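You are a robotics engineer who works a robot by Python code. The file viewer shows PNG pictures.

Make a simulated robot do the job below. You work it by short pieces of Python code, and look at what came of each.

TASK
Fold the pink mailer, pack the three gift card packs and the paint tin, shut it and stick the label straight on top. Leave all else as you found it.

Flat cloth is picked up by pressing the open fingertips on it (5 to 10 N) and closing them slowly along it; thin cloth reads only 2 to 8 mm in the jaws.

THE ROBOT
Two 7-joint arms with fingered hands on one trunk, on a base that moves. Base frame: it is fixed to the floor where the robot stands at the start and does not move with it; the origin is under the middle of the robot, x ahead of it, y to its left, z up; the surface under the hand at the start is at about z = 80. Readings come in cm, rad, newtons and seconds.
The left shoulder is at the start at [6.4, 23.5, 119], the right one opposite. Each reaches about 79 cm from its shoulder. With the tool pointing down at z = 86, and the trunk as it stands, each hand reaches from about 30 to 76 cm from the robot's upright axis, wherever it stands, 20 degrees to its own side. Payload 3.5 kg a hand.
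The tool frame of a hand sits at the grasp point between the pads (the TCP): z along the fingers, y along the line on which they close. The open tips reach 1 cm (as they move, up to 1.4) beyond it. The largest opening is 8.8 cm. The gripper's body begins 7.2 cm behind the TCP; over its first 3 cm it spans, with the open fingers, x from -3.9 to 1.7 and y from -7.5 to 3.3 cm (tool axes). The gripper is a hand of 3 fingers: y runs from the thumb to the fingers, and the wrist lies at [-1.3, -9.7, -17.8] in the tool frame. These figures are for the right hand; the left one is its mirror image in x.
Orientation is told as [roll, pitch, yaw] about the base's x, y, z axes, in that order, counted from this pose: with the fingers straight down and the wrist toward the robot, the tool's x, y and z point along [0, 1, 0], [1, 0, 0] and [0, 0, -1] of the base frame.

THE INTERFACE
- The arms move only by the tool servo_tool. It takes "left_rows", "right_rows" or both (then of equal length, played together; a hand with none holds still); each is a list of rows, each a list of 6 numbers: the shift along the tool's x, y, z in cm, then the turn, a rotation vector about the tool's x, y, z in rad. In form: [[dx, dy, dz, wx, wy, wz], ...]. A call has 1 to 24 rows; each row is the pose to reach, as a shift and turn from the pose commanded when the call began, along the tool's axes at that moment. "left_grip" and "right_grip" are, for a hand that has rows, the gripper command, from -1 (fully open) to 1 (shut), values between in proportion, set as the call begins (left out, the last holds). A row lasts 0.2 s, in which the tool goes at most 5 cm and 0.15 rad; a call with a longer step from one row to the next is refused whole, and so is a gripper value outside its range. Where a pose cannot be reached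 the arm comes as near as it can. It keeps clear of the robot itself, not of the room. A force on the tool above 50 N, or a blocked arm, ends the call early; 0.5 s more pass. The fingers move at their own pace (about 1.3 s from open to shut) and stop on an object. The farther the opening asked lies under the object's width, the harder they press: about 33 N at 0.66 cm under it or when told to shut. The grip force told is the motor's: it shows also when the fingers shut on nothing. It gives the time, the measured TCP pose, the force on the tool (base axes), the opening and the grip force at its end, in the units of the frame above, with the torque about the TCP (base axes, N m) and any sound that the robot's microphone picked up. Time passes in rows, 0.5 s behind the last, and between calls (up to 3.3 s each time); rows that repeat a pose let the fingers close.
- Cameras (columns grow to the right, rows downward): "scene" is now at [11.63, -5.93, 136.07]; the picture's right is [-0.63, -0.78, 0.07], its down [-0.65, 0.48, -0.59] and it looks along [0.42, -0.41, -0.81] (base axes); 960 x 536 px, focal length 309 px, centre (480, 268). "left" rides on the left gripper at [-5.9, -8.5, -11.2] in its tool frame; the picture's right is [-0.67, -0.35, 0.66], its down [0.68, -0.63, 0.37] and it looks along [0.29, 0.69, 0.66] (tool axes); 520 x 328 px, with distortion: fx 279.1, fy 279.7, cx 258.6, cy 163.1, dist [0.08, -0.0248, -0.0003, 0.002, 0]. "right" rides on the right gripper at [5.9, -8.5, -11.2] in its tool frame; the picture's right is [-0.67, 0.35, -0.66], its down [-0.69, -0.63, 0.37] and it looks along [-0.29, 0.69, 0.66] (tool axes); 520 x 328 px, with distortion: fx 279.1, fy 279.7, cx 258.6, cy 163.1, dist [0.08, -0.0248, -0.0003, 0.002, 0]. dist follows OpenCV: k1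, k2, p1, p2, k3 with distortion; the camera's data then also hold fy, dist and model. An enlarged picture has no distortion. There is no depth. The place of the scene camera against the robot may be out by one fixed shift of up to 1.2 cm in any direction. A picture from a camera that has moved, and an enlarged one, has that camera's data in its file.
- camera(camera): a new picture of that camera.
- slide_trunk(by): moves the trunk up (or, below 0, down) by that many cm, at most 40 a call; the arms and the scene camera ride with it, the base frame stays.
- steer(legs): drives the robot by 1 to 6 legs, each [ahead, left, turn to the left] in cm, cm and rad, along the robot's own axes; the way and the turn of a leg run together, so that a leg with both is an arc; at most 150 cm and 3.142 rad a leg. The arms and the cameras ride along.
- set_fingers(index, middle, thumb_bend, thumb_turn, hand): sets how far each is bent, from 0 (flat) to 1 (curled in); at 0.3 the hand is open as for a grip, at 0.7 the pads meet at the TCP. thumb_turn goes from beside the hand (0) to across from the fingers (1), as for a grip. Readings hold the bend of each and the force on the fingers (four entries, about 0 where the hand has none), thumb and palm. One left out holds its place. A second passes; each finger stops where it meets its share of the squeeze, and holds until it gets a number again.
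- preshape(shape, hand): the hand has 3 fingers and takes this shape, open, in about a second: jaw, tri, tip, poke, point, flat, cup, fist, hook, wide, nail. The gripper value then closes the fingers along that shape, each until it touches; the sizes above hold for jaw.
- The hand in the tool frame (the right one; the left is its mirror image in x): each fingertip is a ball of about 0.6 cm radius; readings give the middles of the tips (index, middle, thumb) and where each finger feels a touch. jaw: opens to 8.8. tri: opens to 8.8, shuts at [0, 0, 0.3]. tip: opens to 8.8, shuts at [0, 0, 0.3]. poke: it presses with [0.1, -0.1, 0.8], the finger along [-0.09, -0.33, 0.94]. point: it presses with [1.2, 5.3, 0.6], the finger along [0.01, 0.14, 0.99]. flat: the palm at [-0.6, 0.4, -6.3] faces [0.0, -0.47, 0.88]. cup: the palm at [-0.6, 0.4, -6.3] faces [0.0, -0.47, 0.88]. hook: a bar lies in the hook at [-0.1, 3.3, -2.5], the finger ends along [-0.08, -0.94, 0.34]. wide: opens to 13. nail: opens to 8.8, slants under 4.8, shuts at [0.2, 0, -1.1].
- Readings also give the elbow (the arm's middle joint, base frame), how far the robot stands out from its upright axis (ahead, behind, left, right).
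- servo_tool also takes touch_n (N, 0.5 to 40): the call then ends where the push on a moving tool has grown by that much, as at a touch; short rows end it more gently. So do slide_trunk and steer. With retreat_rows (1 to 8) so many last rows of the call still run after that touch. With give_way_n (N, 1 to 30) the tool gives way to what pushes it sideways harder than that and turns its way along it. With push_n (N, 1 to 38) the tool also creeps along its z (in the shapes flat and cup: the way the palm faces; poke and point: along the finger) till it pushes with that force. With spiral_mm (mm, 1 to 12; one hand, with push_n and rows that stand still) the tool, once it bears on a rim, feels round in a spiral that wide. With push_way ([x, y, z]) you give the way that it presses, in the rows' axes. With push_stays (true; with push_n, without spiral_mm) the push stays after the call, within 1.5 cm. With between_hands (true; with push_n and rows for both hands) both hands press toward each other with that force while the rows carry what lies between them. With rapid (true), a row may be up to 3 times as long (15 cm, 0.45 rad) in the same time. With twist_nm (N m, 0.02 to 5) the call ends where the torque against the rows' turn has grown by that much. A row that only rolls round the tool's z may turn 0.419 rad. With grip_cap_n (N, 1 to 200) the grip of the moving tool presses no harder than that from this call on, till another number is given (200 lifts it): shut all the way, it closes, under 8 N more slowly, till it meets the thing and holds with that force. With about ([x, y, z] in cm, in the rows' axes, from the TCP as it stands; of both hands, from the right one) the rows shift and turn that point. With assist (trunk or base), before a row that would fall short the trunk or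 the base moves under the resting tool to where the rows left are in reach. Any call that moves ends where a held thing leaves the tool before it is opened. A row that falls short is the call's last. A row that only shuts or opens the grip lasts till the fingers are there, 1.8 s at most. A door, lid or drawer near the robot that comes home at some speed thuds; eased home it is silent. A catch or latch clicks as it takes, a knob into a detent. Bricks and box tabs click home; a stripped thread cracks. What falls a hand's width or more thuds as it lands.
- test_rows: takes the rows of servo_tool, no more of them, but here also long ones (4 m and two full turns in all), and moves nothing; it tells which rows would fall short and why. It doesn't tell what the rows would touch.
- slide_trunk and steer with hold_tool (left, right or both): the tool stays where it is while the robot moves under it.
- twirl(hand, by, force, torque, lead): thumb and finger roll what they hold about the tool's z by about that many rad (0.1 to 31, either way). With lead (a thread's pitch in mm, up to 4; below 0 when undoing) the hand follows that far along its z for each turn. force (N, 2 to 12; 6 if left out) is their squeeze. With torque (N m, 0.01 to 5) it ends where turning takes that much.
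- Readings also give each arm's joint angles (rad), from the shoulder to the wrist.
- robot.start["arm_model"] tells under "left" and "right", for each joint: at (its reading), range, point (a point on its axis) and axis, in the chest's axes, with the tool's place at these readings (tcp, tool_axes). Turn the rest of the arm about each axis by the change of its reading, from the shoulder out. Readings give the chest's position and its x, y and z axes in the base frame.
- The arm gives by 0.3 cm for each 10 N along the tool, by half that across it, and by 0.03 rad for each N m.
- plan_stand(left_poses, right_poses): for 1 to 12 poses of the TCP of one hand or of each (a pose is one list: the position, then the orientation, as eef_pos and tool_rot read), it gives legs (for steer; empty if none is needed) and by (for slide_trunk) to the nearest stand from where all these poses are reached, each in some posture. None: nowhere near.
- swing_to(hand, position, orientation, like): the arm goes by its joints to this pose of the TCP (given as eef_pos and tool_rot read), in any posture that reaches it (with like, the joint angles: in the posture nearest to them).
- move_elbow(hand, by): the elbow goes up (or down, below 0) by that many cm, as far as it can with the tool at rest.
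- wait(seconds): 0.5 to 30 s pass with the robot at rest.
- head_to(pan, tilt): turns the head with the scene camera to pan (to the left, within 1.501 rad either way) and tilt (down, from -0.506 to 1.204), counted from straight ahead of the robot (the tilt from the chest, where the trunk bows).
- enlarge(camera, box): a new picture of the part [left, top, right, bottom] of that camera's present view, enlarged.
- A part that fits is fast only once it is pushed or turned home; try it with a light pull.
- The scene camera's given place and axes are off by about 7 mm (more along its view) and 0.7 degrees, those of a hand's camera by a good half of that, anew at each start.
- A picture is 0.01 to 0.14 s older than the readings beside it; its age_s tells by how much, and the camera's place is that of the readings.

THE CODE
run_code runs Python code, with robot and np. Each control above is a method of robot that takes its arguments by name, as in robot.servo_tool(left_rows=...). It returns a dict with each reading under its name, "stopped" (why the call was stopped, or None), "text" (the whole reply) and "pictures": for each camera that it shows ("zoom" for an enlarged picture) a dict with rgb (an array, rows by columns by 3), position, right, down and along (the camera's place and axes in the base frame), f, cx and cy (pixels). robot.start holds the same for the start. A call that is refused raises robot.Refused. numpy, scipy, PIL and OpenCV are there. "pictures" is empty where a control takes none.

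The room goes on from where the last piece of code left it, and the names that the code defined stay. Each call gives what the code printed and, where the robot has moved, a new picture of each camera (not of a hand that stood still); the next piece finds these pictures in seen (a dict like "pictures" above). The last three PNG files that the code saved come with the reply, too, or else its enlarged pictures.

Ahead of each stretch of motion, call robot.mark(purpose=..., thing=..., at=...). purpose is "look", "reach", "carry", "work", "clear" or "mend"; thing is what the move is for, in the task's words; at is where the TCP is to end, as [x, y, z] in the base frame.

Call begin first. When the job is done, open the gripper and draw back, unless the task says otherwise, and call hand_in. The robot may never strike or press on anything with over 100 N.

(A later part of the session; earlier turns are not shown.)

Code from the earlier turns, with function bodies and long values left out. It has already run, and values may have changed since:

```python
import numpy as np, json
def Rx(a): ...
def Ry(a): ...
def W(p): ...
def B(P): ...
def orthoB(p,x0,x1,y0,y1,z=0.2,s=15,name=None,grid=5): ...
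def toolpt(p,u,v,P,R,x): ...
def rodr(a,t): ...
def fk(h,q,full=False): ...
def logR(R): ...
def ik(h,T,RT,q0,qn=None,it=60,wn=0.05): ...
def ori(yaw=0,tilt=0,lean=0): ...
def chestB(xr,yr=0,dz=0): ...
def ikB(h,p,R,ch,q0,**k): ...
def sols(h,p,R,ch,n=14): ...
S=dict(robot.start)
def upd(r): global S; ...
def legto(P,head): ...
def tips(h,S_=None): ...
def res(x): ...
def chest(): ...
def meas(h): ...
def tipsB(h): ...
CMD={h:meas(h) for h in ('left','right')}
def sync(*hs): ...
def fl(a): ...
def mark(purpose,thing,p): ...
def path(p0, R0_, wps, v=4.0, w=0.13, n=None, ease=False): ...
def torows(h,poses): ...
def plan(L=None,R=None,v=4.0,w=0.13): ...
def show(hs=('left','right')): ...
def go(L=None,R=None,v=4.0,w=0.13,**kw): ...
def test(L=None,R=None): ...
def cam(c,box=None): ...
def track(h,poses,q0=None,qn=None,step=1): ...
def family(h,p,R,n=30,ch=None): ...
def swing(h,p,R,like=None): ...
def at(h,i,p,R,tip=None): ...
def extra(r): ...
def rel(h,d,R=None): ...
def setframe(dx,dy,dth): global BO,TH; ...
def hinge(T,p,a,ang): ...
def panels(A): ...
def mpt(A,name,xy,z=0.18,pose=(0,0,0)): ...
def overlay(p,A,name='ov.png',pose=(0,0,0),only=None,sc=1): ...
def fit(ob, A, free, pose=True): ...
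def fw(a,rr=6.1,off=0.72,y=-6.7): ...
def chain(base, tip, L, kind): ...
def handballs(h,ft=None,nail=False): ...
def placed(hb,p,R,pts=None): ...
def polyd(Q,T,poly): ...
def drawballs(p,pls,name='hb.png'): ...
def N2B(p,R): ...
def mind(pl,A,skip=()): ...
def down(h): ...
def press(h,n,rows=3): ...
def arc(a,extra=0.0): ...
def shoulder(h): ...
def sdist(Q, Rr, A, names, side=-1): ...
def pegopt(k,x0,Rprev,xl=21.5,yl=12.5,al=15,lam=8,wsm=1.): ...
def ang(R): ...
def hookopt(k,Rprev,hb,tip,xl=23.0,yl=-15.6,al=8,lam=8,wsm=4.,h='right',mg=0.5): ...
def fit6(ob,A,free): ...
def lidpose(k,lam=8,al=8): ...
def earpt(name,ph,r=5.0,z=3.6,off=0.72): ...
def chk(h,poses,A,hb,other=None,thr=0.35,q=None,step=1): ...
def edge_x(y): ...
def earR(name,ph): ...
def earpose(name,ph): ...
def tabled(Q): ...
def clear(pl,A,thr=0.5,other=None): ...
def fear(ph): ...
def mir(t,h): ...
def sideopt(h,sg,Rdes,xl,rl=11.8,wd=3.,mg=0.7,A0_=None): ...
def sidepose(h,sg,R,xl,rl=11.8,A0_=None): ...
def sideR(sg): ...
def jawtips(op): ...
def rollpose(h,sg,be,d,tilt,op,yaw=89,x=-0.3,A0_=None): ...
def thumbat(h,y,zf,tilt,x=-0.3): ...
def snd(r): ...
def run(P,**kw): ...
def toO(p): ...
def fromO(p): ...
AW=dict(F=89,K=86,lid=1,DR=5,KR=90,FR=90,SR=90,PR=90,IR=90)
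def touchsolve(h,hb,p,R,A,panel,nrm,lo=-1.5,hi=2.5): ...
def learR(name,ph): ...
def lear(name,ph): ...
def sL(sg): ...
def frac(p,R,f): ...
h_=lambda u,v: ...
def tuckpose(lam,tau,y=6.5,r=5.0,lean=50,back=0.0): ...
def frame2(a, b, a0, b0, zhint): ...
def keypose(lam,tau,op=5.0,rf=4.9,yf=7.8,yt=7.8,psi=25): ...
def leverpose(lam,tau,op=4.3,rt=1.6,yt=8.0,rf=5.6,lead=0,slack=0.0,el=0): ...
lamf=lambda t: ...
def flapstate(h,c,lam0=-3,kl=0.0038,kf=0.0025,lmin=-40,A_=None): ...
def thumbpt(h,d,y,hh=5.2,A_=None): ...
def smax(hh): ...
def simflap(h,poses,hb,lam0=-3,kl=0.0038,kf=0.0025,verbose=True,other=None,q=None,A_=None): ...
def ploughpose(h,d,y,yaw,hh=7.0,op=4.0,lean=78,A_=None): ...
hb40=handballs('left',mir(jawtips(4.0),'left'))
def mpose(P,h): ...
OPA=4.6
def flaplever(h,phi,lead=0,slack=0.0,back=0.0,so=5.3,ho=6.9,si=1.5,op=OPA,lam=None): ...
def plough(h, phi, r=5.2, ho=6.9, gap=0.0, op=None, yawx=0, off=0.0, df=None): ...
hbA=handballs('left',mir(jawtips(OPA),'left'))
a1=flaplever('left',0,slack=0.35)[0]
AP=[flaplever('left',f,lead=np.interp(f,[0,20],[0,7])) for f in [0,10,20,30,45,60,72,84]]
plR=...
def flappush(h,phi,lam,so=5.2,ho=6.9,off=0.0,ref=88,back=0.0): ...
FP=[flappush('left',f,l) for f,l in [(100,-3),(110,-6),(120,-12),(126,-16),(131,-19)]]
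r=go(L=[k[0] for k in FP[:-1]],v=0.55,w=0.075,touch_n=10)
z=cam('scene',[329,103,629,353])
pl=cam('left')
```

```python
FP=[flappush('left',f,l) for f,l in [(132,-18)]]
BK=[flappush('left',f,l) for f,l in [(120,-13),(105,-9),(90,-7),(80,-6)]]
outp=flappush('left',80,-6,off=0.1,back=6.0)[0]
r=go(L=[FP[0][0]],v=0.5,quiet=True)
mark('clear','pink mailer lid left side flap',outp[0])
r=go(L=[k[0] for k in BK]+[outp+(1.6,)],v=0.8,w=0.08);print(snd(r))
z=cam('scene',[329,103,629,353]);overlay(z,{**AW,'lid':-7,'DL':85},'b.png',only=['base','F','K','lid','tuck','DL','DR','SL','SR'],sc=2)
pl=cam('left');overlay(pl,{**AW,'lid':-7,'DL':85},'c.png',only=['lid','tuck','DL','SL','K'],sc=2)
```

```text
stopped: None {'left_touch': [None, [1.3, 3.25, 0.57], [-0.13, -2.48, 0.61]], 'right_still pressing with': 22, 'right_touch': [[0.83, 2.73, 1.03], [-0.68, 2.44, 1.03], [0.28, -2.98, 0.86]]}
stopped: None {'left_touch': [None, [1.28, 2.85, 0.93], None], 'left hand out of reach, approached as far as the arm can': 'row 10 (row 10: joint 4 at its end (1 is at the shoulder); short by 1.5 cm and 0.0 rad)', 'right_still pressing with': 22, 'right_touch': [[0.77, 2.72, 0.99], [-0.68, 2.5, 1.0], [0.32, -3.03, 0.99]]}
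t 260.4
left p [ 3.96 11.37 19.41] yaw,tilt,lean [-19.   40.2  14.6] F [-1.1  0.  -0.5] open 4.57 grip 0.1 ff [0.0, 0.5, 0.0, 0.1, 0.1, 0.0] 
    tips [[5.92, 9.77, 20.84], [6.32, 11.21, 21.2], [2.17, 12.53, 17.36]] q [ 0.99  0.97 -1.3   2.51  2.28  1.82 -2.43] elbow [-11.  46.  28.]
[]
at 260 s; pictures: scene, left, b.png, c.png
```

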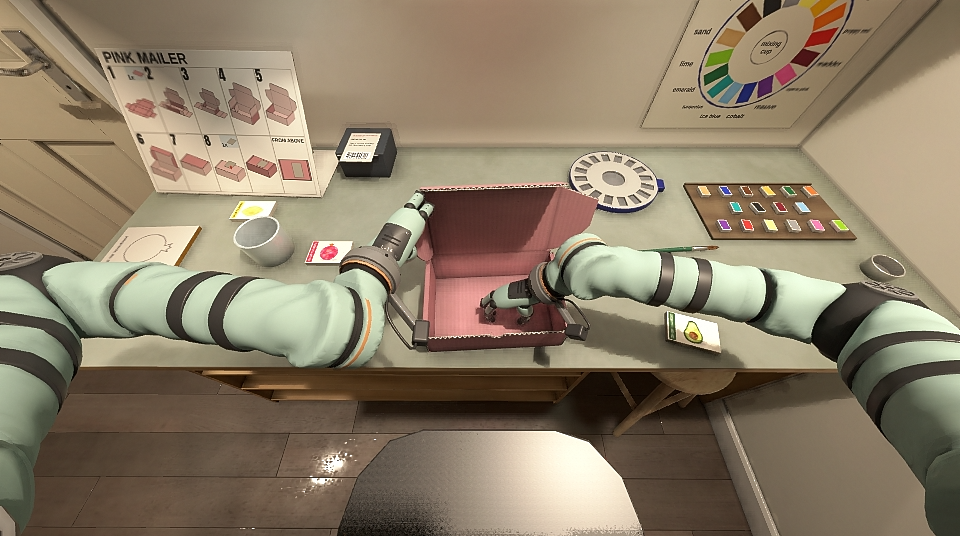

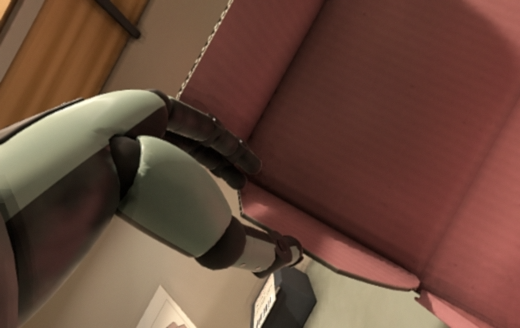

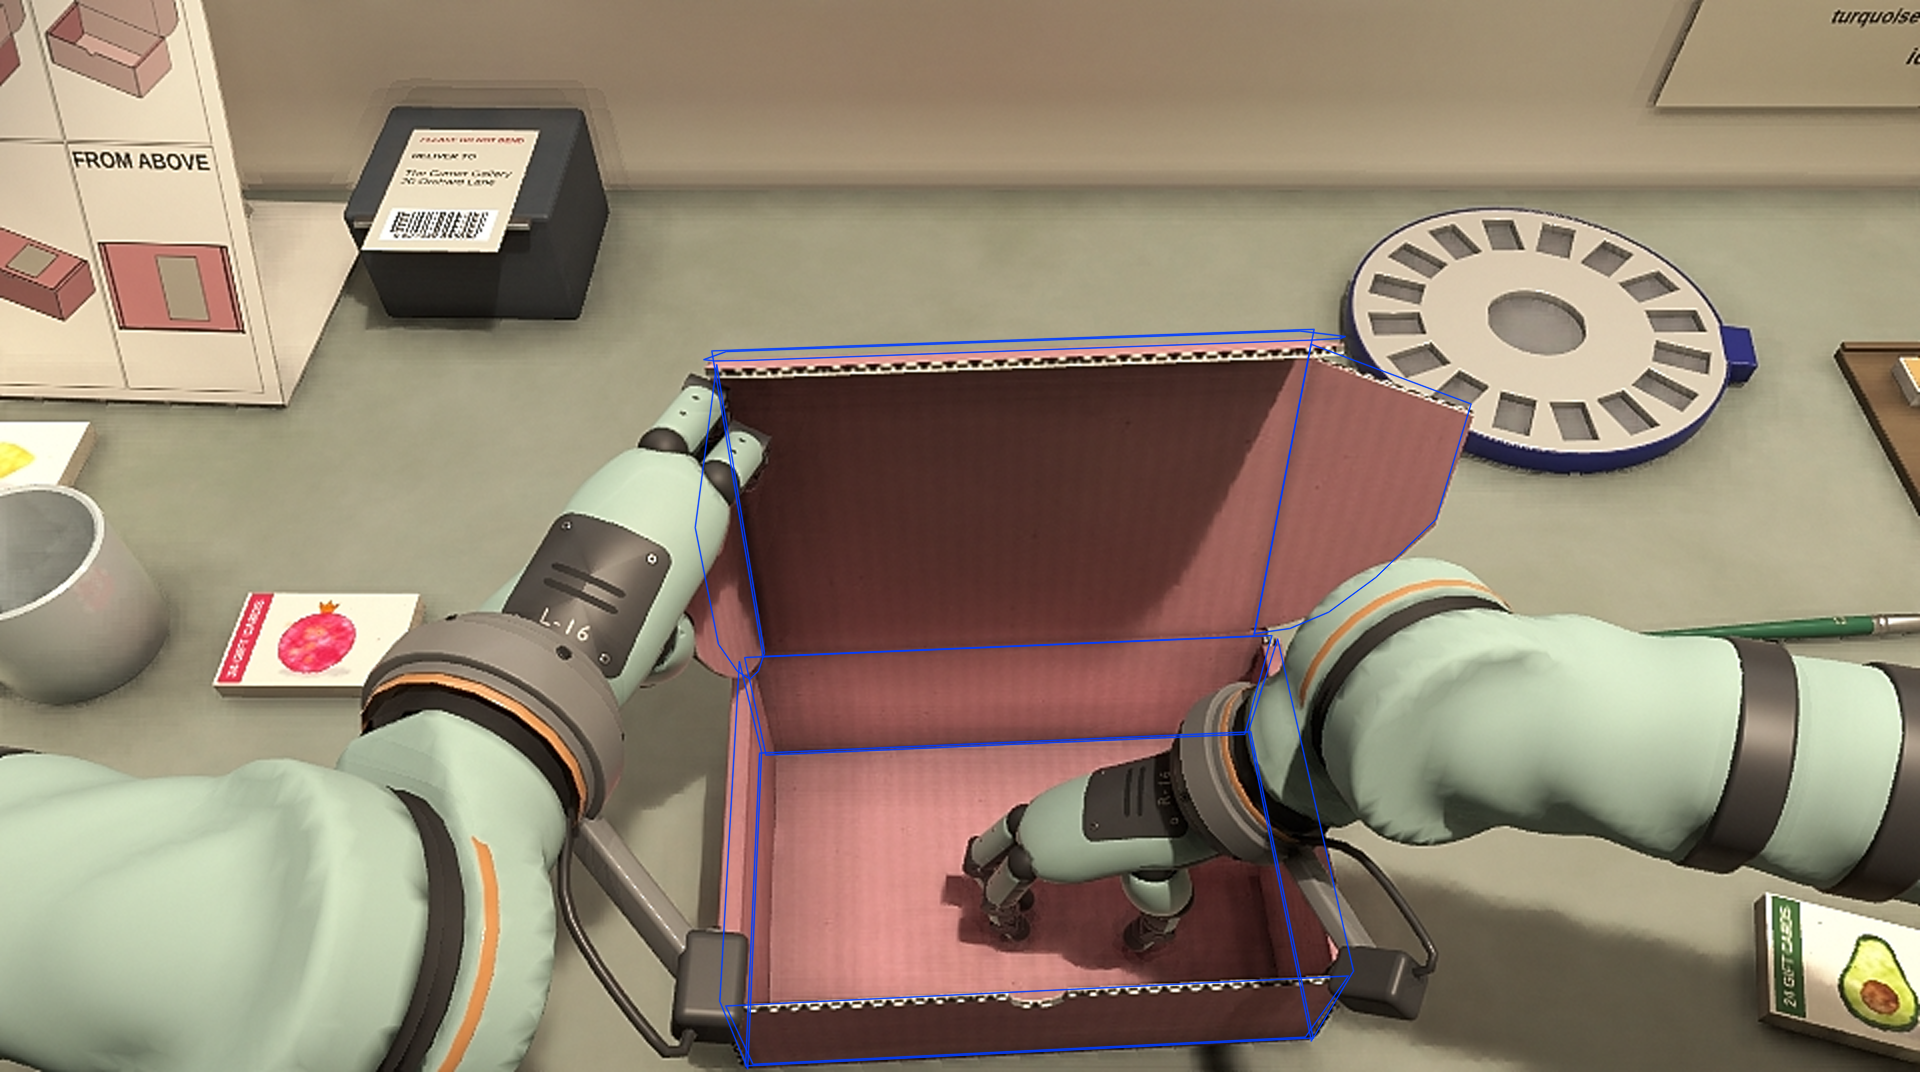

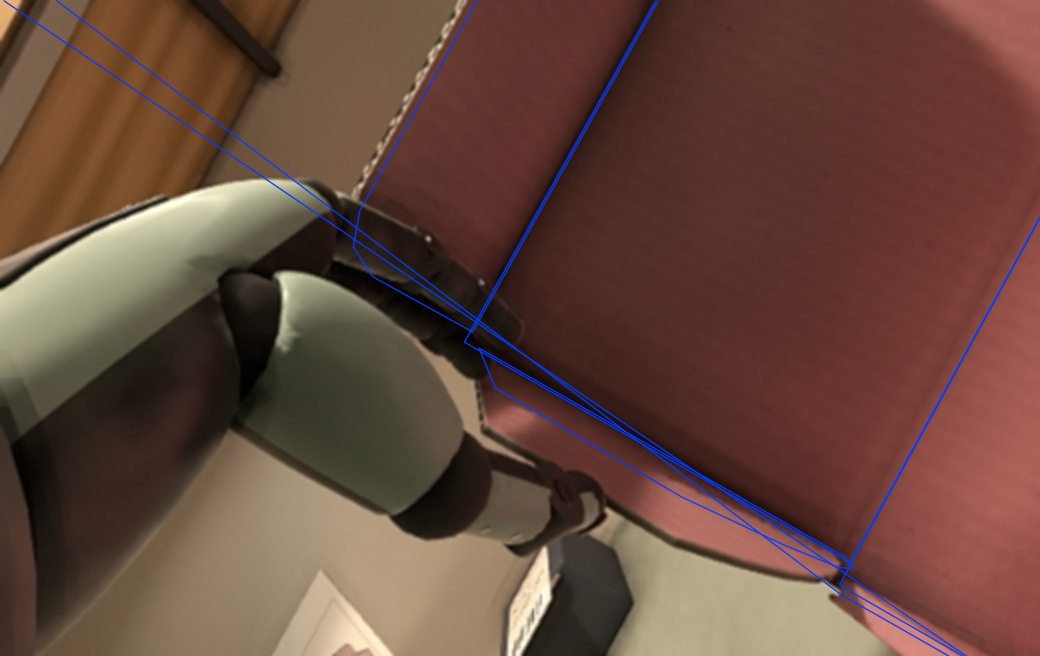

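```python
sync('left');AW.update({'lid':-4.5,'DL':85,'tuck':62})
tA=mir(jawtips(OPA),'left');tmA=tA[:2].mean(0)
Rn=ori(-22,38,13)
th=(panels({**AW,'DL':88})['DL'][0]@np.array([15.1+8.3,10.8+5.6,-0.63,1]))[:3]
n1=(th-Rn@tA[2],Rn)
exL=[n1,at('left',0,[4.3,8.9,18.2],ori(-26,33,10),tmA),at('left',0,[0.8,8.3,15.5],ori(-38,24,5),tmA),at('left',0,[-1.2,5.0,12.0],ori(-58,10,0),tmA),(np.array([-2.4,3.4,6.5]),ori(-72,2)),(np.array([-2.4,2.6,1.2]),ori(-76,0))]
P=path(*CMD['left'],exL,v=1.5,w=0.1)
q=chk('left',P,AW,hbA,None,thr=0.5)
test(L=exL)
a0R=flaplever('right',5,slack=0.45,back=4.5)[0]
exR=[(np.array([-2.6,-3.0,5.0]),ori(77,0)),(np.array([-2.2,-7,10.5]),ori(80,5,0)),(np.array([0.0,-16,15.5]),ori(90,24,-6)),(a0R[0]+[-2.2,-1.8,0.3],a0R[1]),a0R]
hbAR=handballs('right',jawtips(OPA))
P=path(*CMD['right'],exR,v=2.5,w=0.12)
q=chk('right',P,AW,hbAR,None,thr=0.5)
APR=[flaplever('right',f,lead=np.interp(f,[5,25],[0,7])) for f in [5,15,25,35,45,60,72,84]]
FPR=[flappush('right',f,l) for f,l in [(100,-4),(110,-6),(120,-12),(126,-15),(132,-18)]]
q=chk('right',[k[0] for k in APR+FPR],[k[1] for k in APR+FPR],hbAR,placed(hb40,*exL[-1]),thr=-0.8,q=q)
test(R=exR+[k[0] for k in APR+FPR])
```

```text
0 [ 5.1 10.7 18.7] [-21.  39.  13.] [ 1.    0.97 -1.29  2.45  2.39  1.69 -2.35] 0.0 [('tuck', 'm0', -0.4), ('tuck', 'm1', -0.4), ('DL', 'm2', 0.0), ('DL', 't2', -0.1)]
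1 [ 4.6 10.4 18. ] [-23.  37.  12.] [ 1.    0.97 -1.28  2.45  2.44  1.65 -2.33] 0.0 [('tuck', 'm0', 0.4), ('tuck', 'm1', 0.4), ('DL', 'm2', 0.4), ('DL', 't2', -0.4)]
2 [ 3.2 10.2 17.4] [-25.  35.  11.] [ 0.98  0.98 -1.29  2.48  2.46  1.65 -2.33] 0.0 []
3 [ 1.9 10.1 16.8] [-26.  33.  10.] [ 0.96  0.98 -1.29  2.49  2.49  1.64 -2.33] 1.0 []
4 [ 0.6 10.  16. ] [-31.  29.   8.] [ 0.96  1.03 -1.28  2.49  2.61  1.52 -2.29] 2.1 []
5 [-0.6 10.  15.1] [-35.  26.   6.] [ 0.97  1.08 -1.3   2.49  2.72  1.4  -2.25] 2.9 []
6 [-1.6  9.7 14.4] [-40.  23.   5.] [ 1.03  1.11 -1.35  2.49  2.84  1.28 -2.2 ] 2.6 []
7 [-1.9  9.1 13.7] [-44.  20.   4.] [ 1.27  1.13 -1.58  2.49  2.84  1.14 -2.04] 3.0 []
8 [-2.2  8.5 13.1] [-49.  16.   3.] [ 1.62  1.08 -1.94  2.46  2.84  0.99 -1.74] 2.3 []
9 [-2.6  7.9 12.4] [-54.  13.   2.] [ 1.87  0.97 -2.19  2.41  2.84  0.83 -1.44] 0.3 []
10 [-2.9  7.3 11.7] [-58.  10.   0.] [ 2.    0.87 -2.32  2.35  2.79  0.69 -1.23] 0.0 []
11 [-2.8  6.4 10.6] [-61.   8.   0.] [ 2.03  0.77 -2.37  2.29  2.73  0.64 -1.11] 0.0 []
12 [-2.7  5.5  9.4] [-64.   6.   0.] [ 2.05  0.69 -2.39  2.23  2.69  0.59 -1.02] 0.0 []
13 [-2.6  4.7  8.2] [-68.   5.   0.] [ 2.05  0.63 -2.4   2.17  2.66  0.53 -0.95] 0.0 []
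14 [-2.4  3.8  7. ] [-71.   3.   0.] [ 2.04  0.56 -2.4   2.1   2.63  0.46 -0.89] 0.0 []
15 [-2.4  3.3  5.6] [-73.   2.   0.] [ 2.02  0.52 -2.4   2.05  2.61  0.43 -0.86] 0.0 []
16 [-2.4  3.   4.2] [-74.   1.   0.] [ 1.98  0.49 -2.4   2.01  2.59  0.42 -0.86] 0.0 []
17 [-2.4  2.8  2.7] [-75.   1.   0.] [ 1.94  0.47 -2.4   1.97  2.58  0.4  -0.87] 0.0 []
18 [-2.4  2.6  1.2] [-76.  -0.   0.] [ 1.9   0.45 -2.4   1.93  2.58  0.39 -0.88] 0.0 [('base', 'i2', 0.1), ('base', 'm2', 0.1), ('base', 't2', 0.1), ('table', 'i2', 0.3), ('table', 'm2', 0.3), ('table', 't2', 0.3)]
left hand would fall short: row 3, 4 (row 3: joint 4, 7 at its end (1 is at the shoulder); short by 2.1 cm and 0.122 rad; another posture of the arm reaches the last pose; with assist the robot looks for a place from which the rows are in reach)
left fingertips at the last pose, as now bent (base frame): [[33.7, -36.5, 80.9], [35.2, -36.4, 80.9], [33.7, -30.7, 80.9]]
0 [-2.5 -2.7  2.9] [77. -0.  0.] [ 0.91  0.82 -1.16  1.98  1.4  -1.    0.12] 0.0 []
1 [-2.6 -3.1  5.2] [77.  0.  0.] [ 0.94  0.86 -1.14  2.03  1.45 -1.02  0.15] 0.0 []
2 [-2.4 -4.5  7.1] [78.  2.  0.] [ 0.95  0.93 -1.11  2.06  1.53 -0.99  0.07] 0.0 []
3 [-2.3 -5.9  9. ] [79.  4.  0.] [ 0.95  1.   -1.08  2.09  1.63 -0.97 -0.02] 0.0 []
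4 [-2.1 -7.5 10.8] [81.  6. -0.] [ 0.94  1.07 -1.03  2.1   1.75 -0.94 -0.15] 0.0 []
5 [-1.6 -9.5 11.9] [83. 10. -1.] [ 0.88  1.14 -0.96  2.08  1.93 -0.9  -0.4 ] 0.0 []
6 [ -1.1 -11.5  13. ] [85. 15. -3.] [ 0.81  1.19 -0.88  2.04  2.13 -0.91 -0.64] 0.0 []
7 [ -0.6 -13.6  14.1] [87. 19. -4.] [ 0.74  1.22 -0.79  1.99  2.33 -0.97 -0.85] 0.0 []
8 [ -0.1 -15.6  15.3] [90. 23. -6.] [ 0.67  1.24 -0.7   1.92  2.52 -1.06 -1.02] 0.0 []
9 [  1.1 -16.6  16.3] [93. 28. -7.] [ 0.65  1.17 -0.61  1.8   2.66 -1.24 -1.09] 0.0 []
10 [  2.5 -17.4  17.2] [97. 32. -9.] [ 0.65  1.06 -0.51  1.66  2.76 -1.47 -1.09] 0.0 []
11 [  4.  -18.2  18.1] [101.  36. -11.] [ 0.66  0.93 -0.39  1.5   2.84 -1.73 -1.03] 0.0 []
12 [  5.4 -18.9  19.1] [104.  41. -13.] [ 0.7   0.76 -0.21  1.33  2.84 -2.07 -0.87] 2.6 []
13 [  6.9 -19.2  19.8] [107.  44. -15.] [ 0.78  0.64 -0.09  1.16  2.84 -2.36 -0.72] 6.6 []
14 [  8.7 -17.8  19.5] [107.  44. -15.] [ 0.84  0.55 -0.02  1.07  2.84 -2.45 -0.67] 4.2 []
0 [  8.6 -14.5  16.7] [100.  48.  -9.] [ 0.74  0.39  0.1   1.15  2.71 -2.3  -0.66] 0.0 []
1 [  7.7 -14.2  16.8] [87. 46. -9.] [ 0.58  0.3   0.23  1.47  2.4  -2.07 -0.63] 0.0 []
2 [  7.  -13.8  16.9] [74. 45. -9.] [ 0.45  0.2   0.3   1.74  2.11 -1.89 -0.58] 0.0 []
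3 [  6.5 -13.3  16.9] [ 64.  43. -10.] [ 0.37  0.1   0.32  1.91  1.89 -1.79 -0.54] 0.0 []
4 [  6.1 -12.8  17. ] [ 54.  42. -11.] [ 0.3  -0.02  0.31  2.07  1.65 -1.71 -0.51] 0.0 []
5 [  5.7 -11.9  17. ] [ 40.  41. -12.] [ 0.19 -0.15  0.21  2.24  1.24 -1.53 -0.48] 0.0 []
6 [  5.6 -11.1  17. ] [ 28.  40. -13.] [ 0.1  -0.2   0.03  2.33  0.84 -1.33 -0.41] 0.0 []
7 [  5.6 -10.3  17. ] [ 16.  39. -15.] [ 0.03 -0.24 -0.16  2.35  0.38 -1.17 -0.25] 0.0 []
8 [ 5.5 -9.4 17.1] [ 19.  41. -15.] [ 0.03 -0.13 -0.2   2.34  0.41 -1.11 -0.19] 0.0 []
9 [ 5.9 -8.5 17.2] [ 19.  40. -15.] [ 0.07 -0.11 -0.23  2.33  0.36 -1.13 -0.12] 0.0 []
10 [ 7.  -7.7 17.4] [ 19.  38. -14.] [ 0.14 -0.11 -0.24  2.29  0.35 -1.21 -0.03] 0.0 []
11 [ 7.7 -7.2 17.4] [ 20.  37. -13.] [ 0.19 -0.09 -0.25  2.26  0.34 -1.25  0.03] 0.0 []
12 [ 8.4 -6.7 17.4] [ 20.  36. -13.] [ 0.23 -0.08 -0.25  2.23  0.34 -1.28  0.08] 0.0 []
every row is in reach
right fingertips at the last pose, as now bent (base frame): [[45.1, -43.3, 98.3], [45.3, -44.7, 98.6], [41.1, -45.2, 95.5]]
at 260 s; pictures: scene
```

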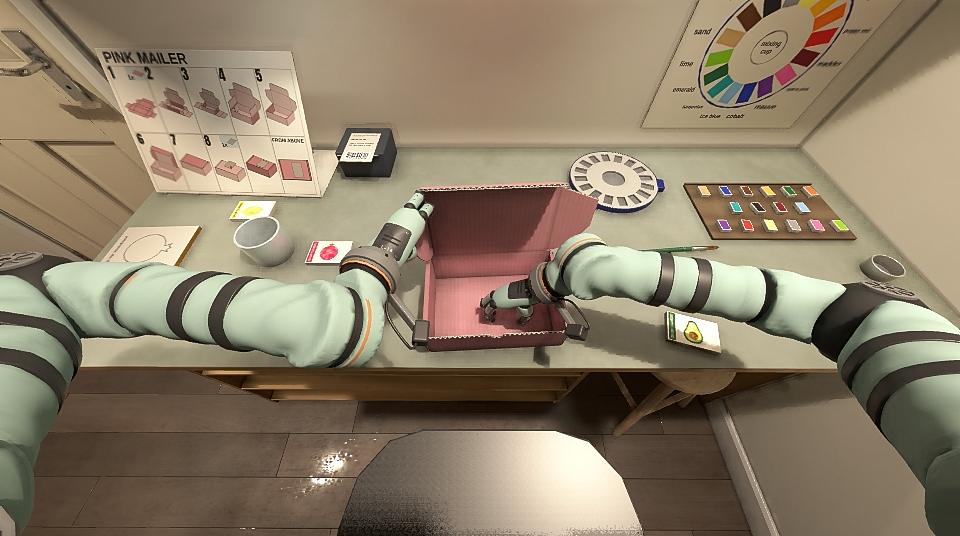

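```python
Rn=ori(-75,38,3)
mt=(panels({**AW,'DL':88})['DL'][0]@np.array([15.1+8.5,10.8+4.8,-0.6,1]))[:3]
exL=[at('left',0,[4.7,11.3,21.45],ori(-27,40,13),tmA)+(1.2,),at('left',0,[4.0,14.4,21.3],ori(-48,42,10),tmA)+(2,),at('left',0,[3.8,14.3,17.5],ori(-68,42,6),tmA)+(2,),(mt-Rn@tA[1],Rn,0.9),at('left',0,[0.8,11.6,14.8],ori(-76,28,0),tmA)+(1.6,),at('left',0,[-1.3,6.5,11.5],ori(-78,10,0),tmA)+(2.5,),(np.array([-2.4,3.4,6.5]),ori(-78,2),2.5),(np.array([-2.4,2.6,2.0]),ori(-77,0),1.8),(np.array([-2.4,2.6,1.2]),ori(-77,0),0.5)]
P=path(*CMD['left'],exL,w=0.12)
q=chk('left',P,{**AW,'DL':74},hbA,None,thr=0.3)
test(L=exL)
print(len(P))
```

```text
0 [ 3.1 12.1 19.7] [-24.  40.  14.] [ 0.96  1.07 -1.28  2.49  2.38  1.61 -2.31] 3.3 [('DL', 'm2', 0.2)]
1 [ 2.6 13.1 19.8] [-30.  40.  13.] [ 0.92  1.21 -1.26  2.49  2.46  1.34 -2.17] 4.6 []
2 [ 2.6 14.2 19.7] [-37.  41.  12.] [ 0.88  1.34 -1.23  2.49  2.52  1.02 -1.98] 3.1 [('DL', 'i2', 0.2)]
3 [ 2.5 15.4 19.6] [-43.  41.  11.] [ 0.82  1.44 -1.18  2.49  2.49  0.72 -1.77] 0.0 []
4 [ 2.5 16.2 19.3] [-50.  42.  10.] [ 0.73  1.49 -1.08  2.41  2.39  0.44 -1.52] 0.0 []
5 [ 2.7 16.3 18. ] [-56.  42.   8.] [ 0.57  1.43 -0.9   2.31  2.25  0.17 -1.27] 0.0 []
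6 [ 2.8 16.4 16.8] [-63.  42.   7.] [ 0.35  1.26 -0.59  2.19  2.18 -0.21 -1.1 ] 0.0 []
7 [ 2.9 16.3 15.7] [-69.  42.   6.] [ 0.31  1.15 -0.49  2.09  2.29 -0.46 -1.13] 0.0 []
8 [ 3.  15.4 15.4] [-71.  40.   5.] [ 0.37  1.15 -0.54  2.07  2.29 -0.49 -1.09] 0.0 [('DL', 'i1', 0.1), ('DL', 'i2', -0.2), ('DL', 'm1', 0.2), ('DL', 'm2', 0.2)]
9 [ 3.  14.6 15.2] [-73.  39.   4.] [ 0.43  1.14 -0.59  2.05  2.29 -0.52 -1.05] 0.0 [('DL', 'i1', -0.3), ('DL', 'i2', -0.4), ('DL', 'm0', 0.2), ('DL', 'm1', -0.7), ('DL', 'm2', -0.7)]
10 [ 2.9 13.9 14.9] [-75.  37.   3.] [ 0.49  1.14 -0.64  2.03  2.29 -0.55 -1.01] 0.0 [('DL', 'i1', 0.2), ('DL', 'm0', -0.8), ('DL', 'm1', -0.8), ('DL', 'm2', -0.2)]
11 [ 1.4 14.  14.3] [-76.  33.   1.] [ 0.56  1.22 -0.75  2.09  2.2  -0.5  -0.89] 0.0 [('DL', 'm0', -0.2), ('DL', 'm1', -0.2), ('DL', 'm2', 0.2)]
12 [-0.  14.2 13.7] [-76.  28.   0.] [ 0.65  1.28 -0.86  2.15  2.09 -0.47 -0.74] 0.0 []
13 [-0.8 12.4 12.8] [-77.  21.   0.] [ 0.89  1.28 -1.11  2.19  1.77 -0.43 -0.37] 0.0 []
14 [-1.6 10.5 11.9] [-77.  15.   0.] [ 1.02  1.22 -1.22  2.21  1.51 -0.55 -0.01] 0.0 []
15 [-2.1  8.7 10.8] [-78.   9.   0.] [ 1.08  1.12 -1.26  2.2   1.41 -0.69  0.2 ] 0.0 []
16 [-2.2  6.8  9.3] [-78.   7.   0.] [ 1.1   1.02 -1.28  2.16  1.34 -0.77  0.31] 0.0 []
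17 [-2.3  4.9  7.7] [-78.   4.   0.] [ 1.11  0.92 -1.31  2.11  1.29 -0.84  0.39] 0.0 []
18 [-2.4  3.3  6.1] [-78.   2.  -0.] [ 1.12  0.84 -1.33  2.05  1.26 -0.89  0.44] 0.0 []
19 [-2.4  3.   4.4] [-78.   1.  -0.] [ 1.1   0.81 -1.35  2.01  1.23 -0.89  0.44] 0.0 []
20 [-2.4  2.7  2.6] [-77.   0.  -0.] [ 1.07  0.77 -1.36  1.97  1.19 -0.89  0.44] 0.0 []
21 [-2.4  2.6  1.7] [-77.  -0.   0.] [ 1.06  0.75 -1.37  1.95  1.17 -0.88  0.44] 0.0 []
22 [-2.4  2.6  1.2] [-77.  -0.   0.] [ 1.05  0.75 -1.37  1.94  1.16 -0.87  0.43] 0.0 [('base', 'i2', 0.1), ('base', 'm2', 0.1), ('base', 't2', 0.1), ('table', 'm2', 0.3), ('table', 't2', 0.3)]
left hand would fall short: row 1, 2 (row 1: joint 4 at its end (1 is at the shoulder); short by 1.7 cm and 0.122 rad; another posture of the arm reaches the last pose; with assist the robot looks for a place from which the rows are in reach)
left fingertips at the last pose, as now bent (base frame): [[33.6, -36.5, 80.9], [35.1, -36.4, 80.9], [33.8, -30.6, 80.9]]
23
at 260 s; pictures: scene
```

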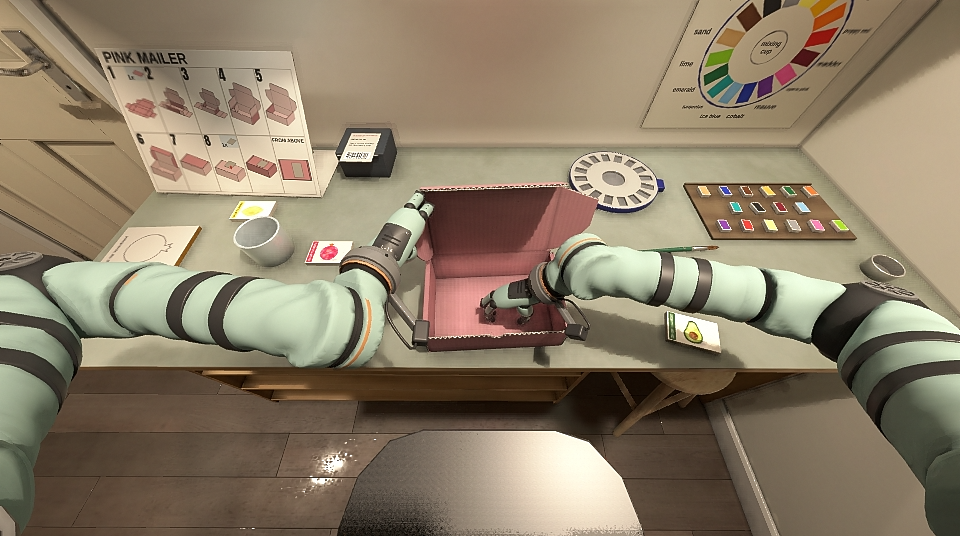

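```python
ex1=[at('left',0,[6.0,10.7,21.35],ori(-33,41,12),tmA)+(1.0,),at('left',0,[5.0,12.1,21.65],ori(-45,42,10),tmA)+(1.5,),at('left',0,[4.2,14.4,21.2],ori(-55,42,9),tmA)+(2,),at('left',0,[3.8,14.3,17.5],ori(-69,42,6),tmA)+(2,),(mt-Rn@tA[1],Rn,0.9)]
P=path(*CMD['left'],ex1,w=0.12)
q=chk('left',P,{**AW,'DL':74},hbA,None,thr=0.15)
print(clear(placed(hbA,*ex1[-1][:2]),{**AW,'DL':88},0.3))
txt=robot.test_rows(left_rows=torows('left',P))['text'];print(txt)
if 'every row' in txt:
    mark('mend','pink mailer lid left side flap',ex1[-1][0])
    r=go(L=ex1,w=0.12)
    z=cam('scene',[329,103,629,353]);overlay(z,{**AW,'DL':88},'b.png',only=['base','F','K','lid','tuck','DL','DR','SL','SR'],sc=2)
```

```text
0 [ 4.  11.7 19.5] [-25.  40.  13.] [ 0.97  1.08 -1.28  2.49  2.41  1.53 -2.27] 1.1 [('tuck', 'm0', -0.0), ('tuck', 'm1', -0.0), ('DL', 'm2', 0.1)]
1 [ 4.1 12.1 19.6] [-32.  41.  12.] [ 0.95  1.18 -1.26  2.49  2.5   1.26 -2.12] 0.5 [('DL', 'm2', 0.1)]
2 [ 3.8 12.9 19.8] [-38.  41.  11.] [ 0.93  1.29 -1.24  2.49  2.54  0.98 -1.96] 0.0 [('DL', 'm2', 0.1)]
3 [ 3.4 13.8 19.9] [-44.  42.  10.] [ 0.89  1.39 -1.21  2.45  2.53  0.71 -1.77] 0.0 []
4 [ 3.1 15.3 19.7] [-51.  42.   9.] [ 0.78  1.46 -1.1   2.39  2.44  0.42 -1.53] 0.0 []
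5 [ 2.9 16.4 18.8] [-57.  42.   8.] [ 0.56  1.43 -0.84  2.3   2.27  0.11 -1.25] 0.0 []
6 [ 2.9 16.4 17.1] [-64.  42.   7.] [ 0.35  1.26 -0.57  2.18  2.24 -0.24 -1.13] 0.0 []
7 [ 3.  16.3 15.7] [-69.  42.   6.] [ 0.32  1.15 -0.5   2.08  2.34 -0.48 -1.16] 0.0 []
8 [ 3.  15.5 15.5] [-71.  40.   5.] [ 0.38  1.15 -0.55  2.07  2.33 -0.5  -1.12] 0.0 [('DL', 'i2', -0.2)]
9 [ 3.  14.7 15.2] [-73.  39.   4.] [ 0.44  1.15 -0.6   2.05  2.32 -0.52 -1.08] 0.0 [('DL', 'i1', -0.3), ('DL', 'i2', -0.4), ('DL', 'm1', -0.6), ('DL', 'm2', -0.6)]
10 [ 3.1 13.9 14.9] [-75.  38.   3.] [ 0.5   1.14 -0.65  2.03  2.32 -0.54 -1.05] 0.0 [('DL', 'i1', 0.1), ('DL', 'm0', -0.7), ('DL', 'm1', -0.7), ('DL', 'm2', -0.2)]
[('DL', 'i1', -0.2), ('DL', 'i2', -0.3), ('DL', 'm1', -0.3), ('DL', 'm2', -0.3)]
every row is in reach
left fingertips at the last pose, as now bent (base frame): [[40.8, -25.8, 96.4], [42.3, -25.7, 96.5], [41.1, -21.2, 92.8]]
stopped: None {'left_touch': [None, [0.84, 4.54, -0.35], None], 'right_still pressing with': 22, 'right_touch': [[0.78, 2.58, 1.03], [-0.68, 2.55, 0.95], [0.29, -2.99, 0.98]]}
t 263.9
left p [ 3.02 13.77 14.99] yaw,tilt,lean [-74.6  38.3   3.3] F [ 0.2 -0.2 -0.3] open 4.59 grip 0.0 ff [0.1, 0.4, 0.0, 0.1, 0.0, 0.0] 
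    tips [[3.11, 11.27, 16.48], [4.49, 11.65, 16.56], [2.55, 15.85, 12.95]] q [ 0.63  1.25 -0.86  2.05  2.6  -0.39 -1.35] elbow [-20.  53.  29.]
at 264 s; pictures: scene, left, b.png
```

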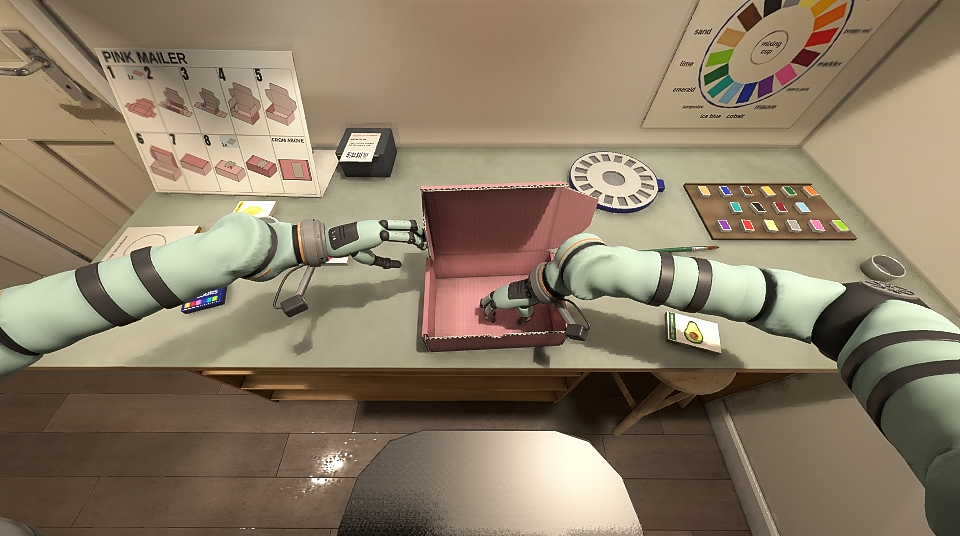

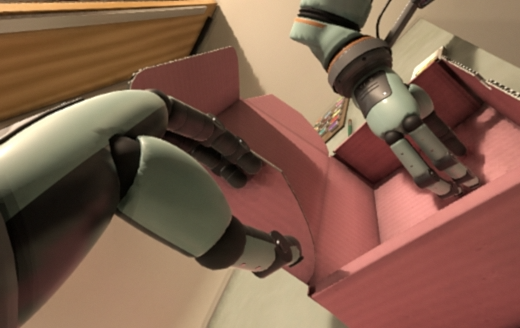

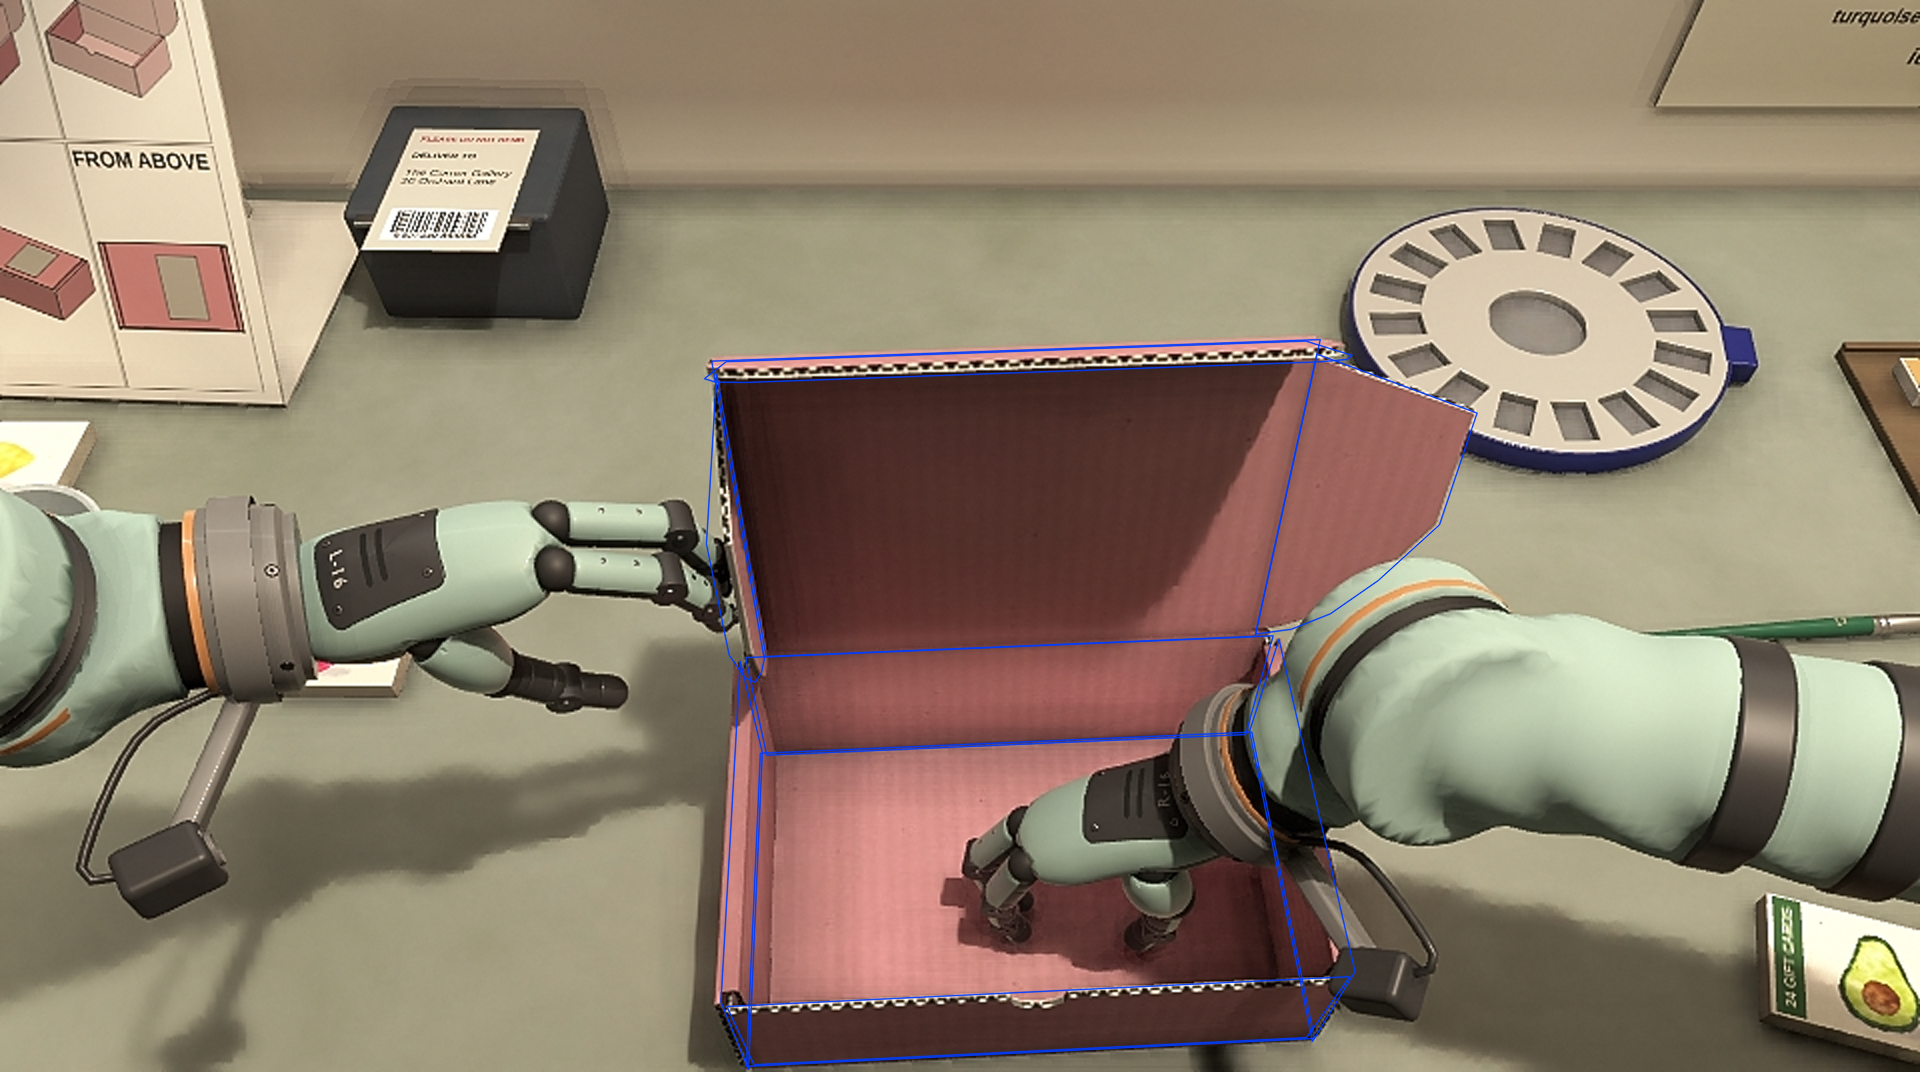

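```python
AW.update({'lid':-4.5,'DL':85,'tuck':61})
exL=[at('left',0,[2.6,12.5,16.0],ori(-75,36,2),tmA)+(1.2,),at('left',0,[0.2,12.0,14.6],ori(-76,27,0),tmA)+(1.8,),at('left',0,[-1.3,6.5,11.5],ori(-78,10,0),tmA)+(2.5,),(np.array([-2.2,3.2,6.5]),ori(-78,2),2.5),(np.array([-2.2,2.4,2.0]),ori(-77,0),1.8),(np.array([-2.2,2.4,1.2]),ori(-77,0),0.5)]
a0R=flaplever('right',5,slack=0.45,back=4.5)[0]
exR=[(np.array([-2.6,-2.6,2.2]),ori(77,0),1.0),(np.array([-2.6,-3.0,5.0]),ori(77,0),2.2),(np.array([-2.2,-7,10.5]),ori(80,5,0),3),(np.array([0.0,-16,15.5]),ori(90,24,-6),3),(a0R[0]+[-2.2,-1.8,0.3],a0R[1],2.5),a0R+(1.5,)]
PP2=plan(exL,exR,w=0.12)
for (pl_,Rl),(pr_,Rr1) in zip(PP2['left'],PP2['right']):
    a=placed(hbAR,pr_,Rr1);c=clear(placed(hbA,pl_,Rl),AW,0.2,a)+clear(a,AW,0.2)
    if c: print(pl_.round(1),pr_.round(1),c)
txt=robot.test_rows(left_rows=torows('left',PP2['left']),right_rows=torows('right',PP2['right']))['text'];print(txt,len(PP2['left']))
if 'every row' in txt:
    mark('reach','pink mailer lid right side flap',a0R[0])
    r=run(PP2,right_grip=round(1-OPA/4.4,3))
    z=cam('scene',[379,103,679,353]);overlay(z,AW,'b.png',only=['base','F','K','lid','tuck','DL','DR','SL','SR'],sc=2)
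```

```text
[ 2.4 14.4 14.7] [-2.5 -2.5  1.5] [('DL', 'i2', -0.0), ('DL', 'm1', -0.1), ('DL', 'm2', -0.1)]
[ 1.5 14.9 14.4] [-2.6 -2.7  2.6] [('DL', 'm1', 0.2), ('DL', 'm2', 0.2)]
[-2.2  2.4  1.2] [  8.7 -17.8  19.5] [('base', 'i2', 0.1), ('base', 'm2', 0.1), ('base', 't2', 0.1)]
every row is in reach
left fingertips at the last pose, as now bent (base frame): [[33.8, -36.6, 80.9], [35.2, -36.7, 80.9], [33.9, -30.8, 80.9]]
right fingertips at the last pose, as now bent (base frame): [[40.2, -53.5, 100.8], [41.6, -53.3, 101.2], [42.1, -57.1, 97.5]] 16
stopped: None {'left_touch': [None, [0.84, 2.77, 0.93], None]}
t 270.0
left p [-1.93  2.04  1.25] yaw,tilt,lean [-77.1   0.1   0.1] F [ 1.2 -0.7  1.5] open 4.5 grip 0.1 ff [0.1, 1.9, 0.0, 0.1, 0.1, 0.1] 
    tips [[-1.78, -0.85, 0.94], [-0.38, -0.53, 0.94], [-2.54, 4.89, 1.08]] q [ 1.98  0.37 -2.48  1.93  2.37  0.44 -0.63] elbow [-3. 22. 46.]
right p [  8.54 -17.75  19.5 ] yaw,tilt,lean [107.1  44.3 -15. ] F [-0.1  0.4 -0.5] open 4.62 grip 0.1 ff [0.0, 0.1, 0.0, 0.0, 0.0, 0.0] 
    tips [[6.96, -15.82, 21.13], [8.2, -15.41, 21.46], [9.75, -19.38, 17.23]] q [ 1.41  1.06 -1.67  1.16 -0.46  1.79  0.3 ] elbow [-12. -41.  38.]
at 270 s; pictures: scene, right, left, b.png
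```

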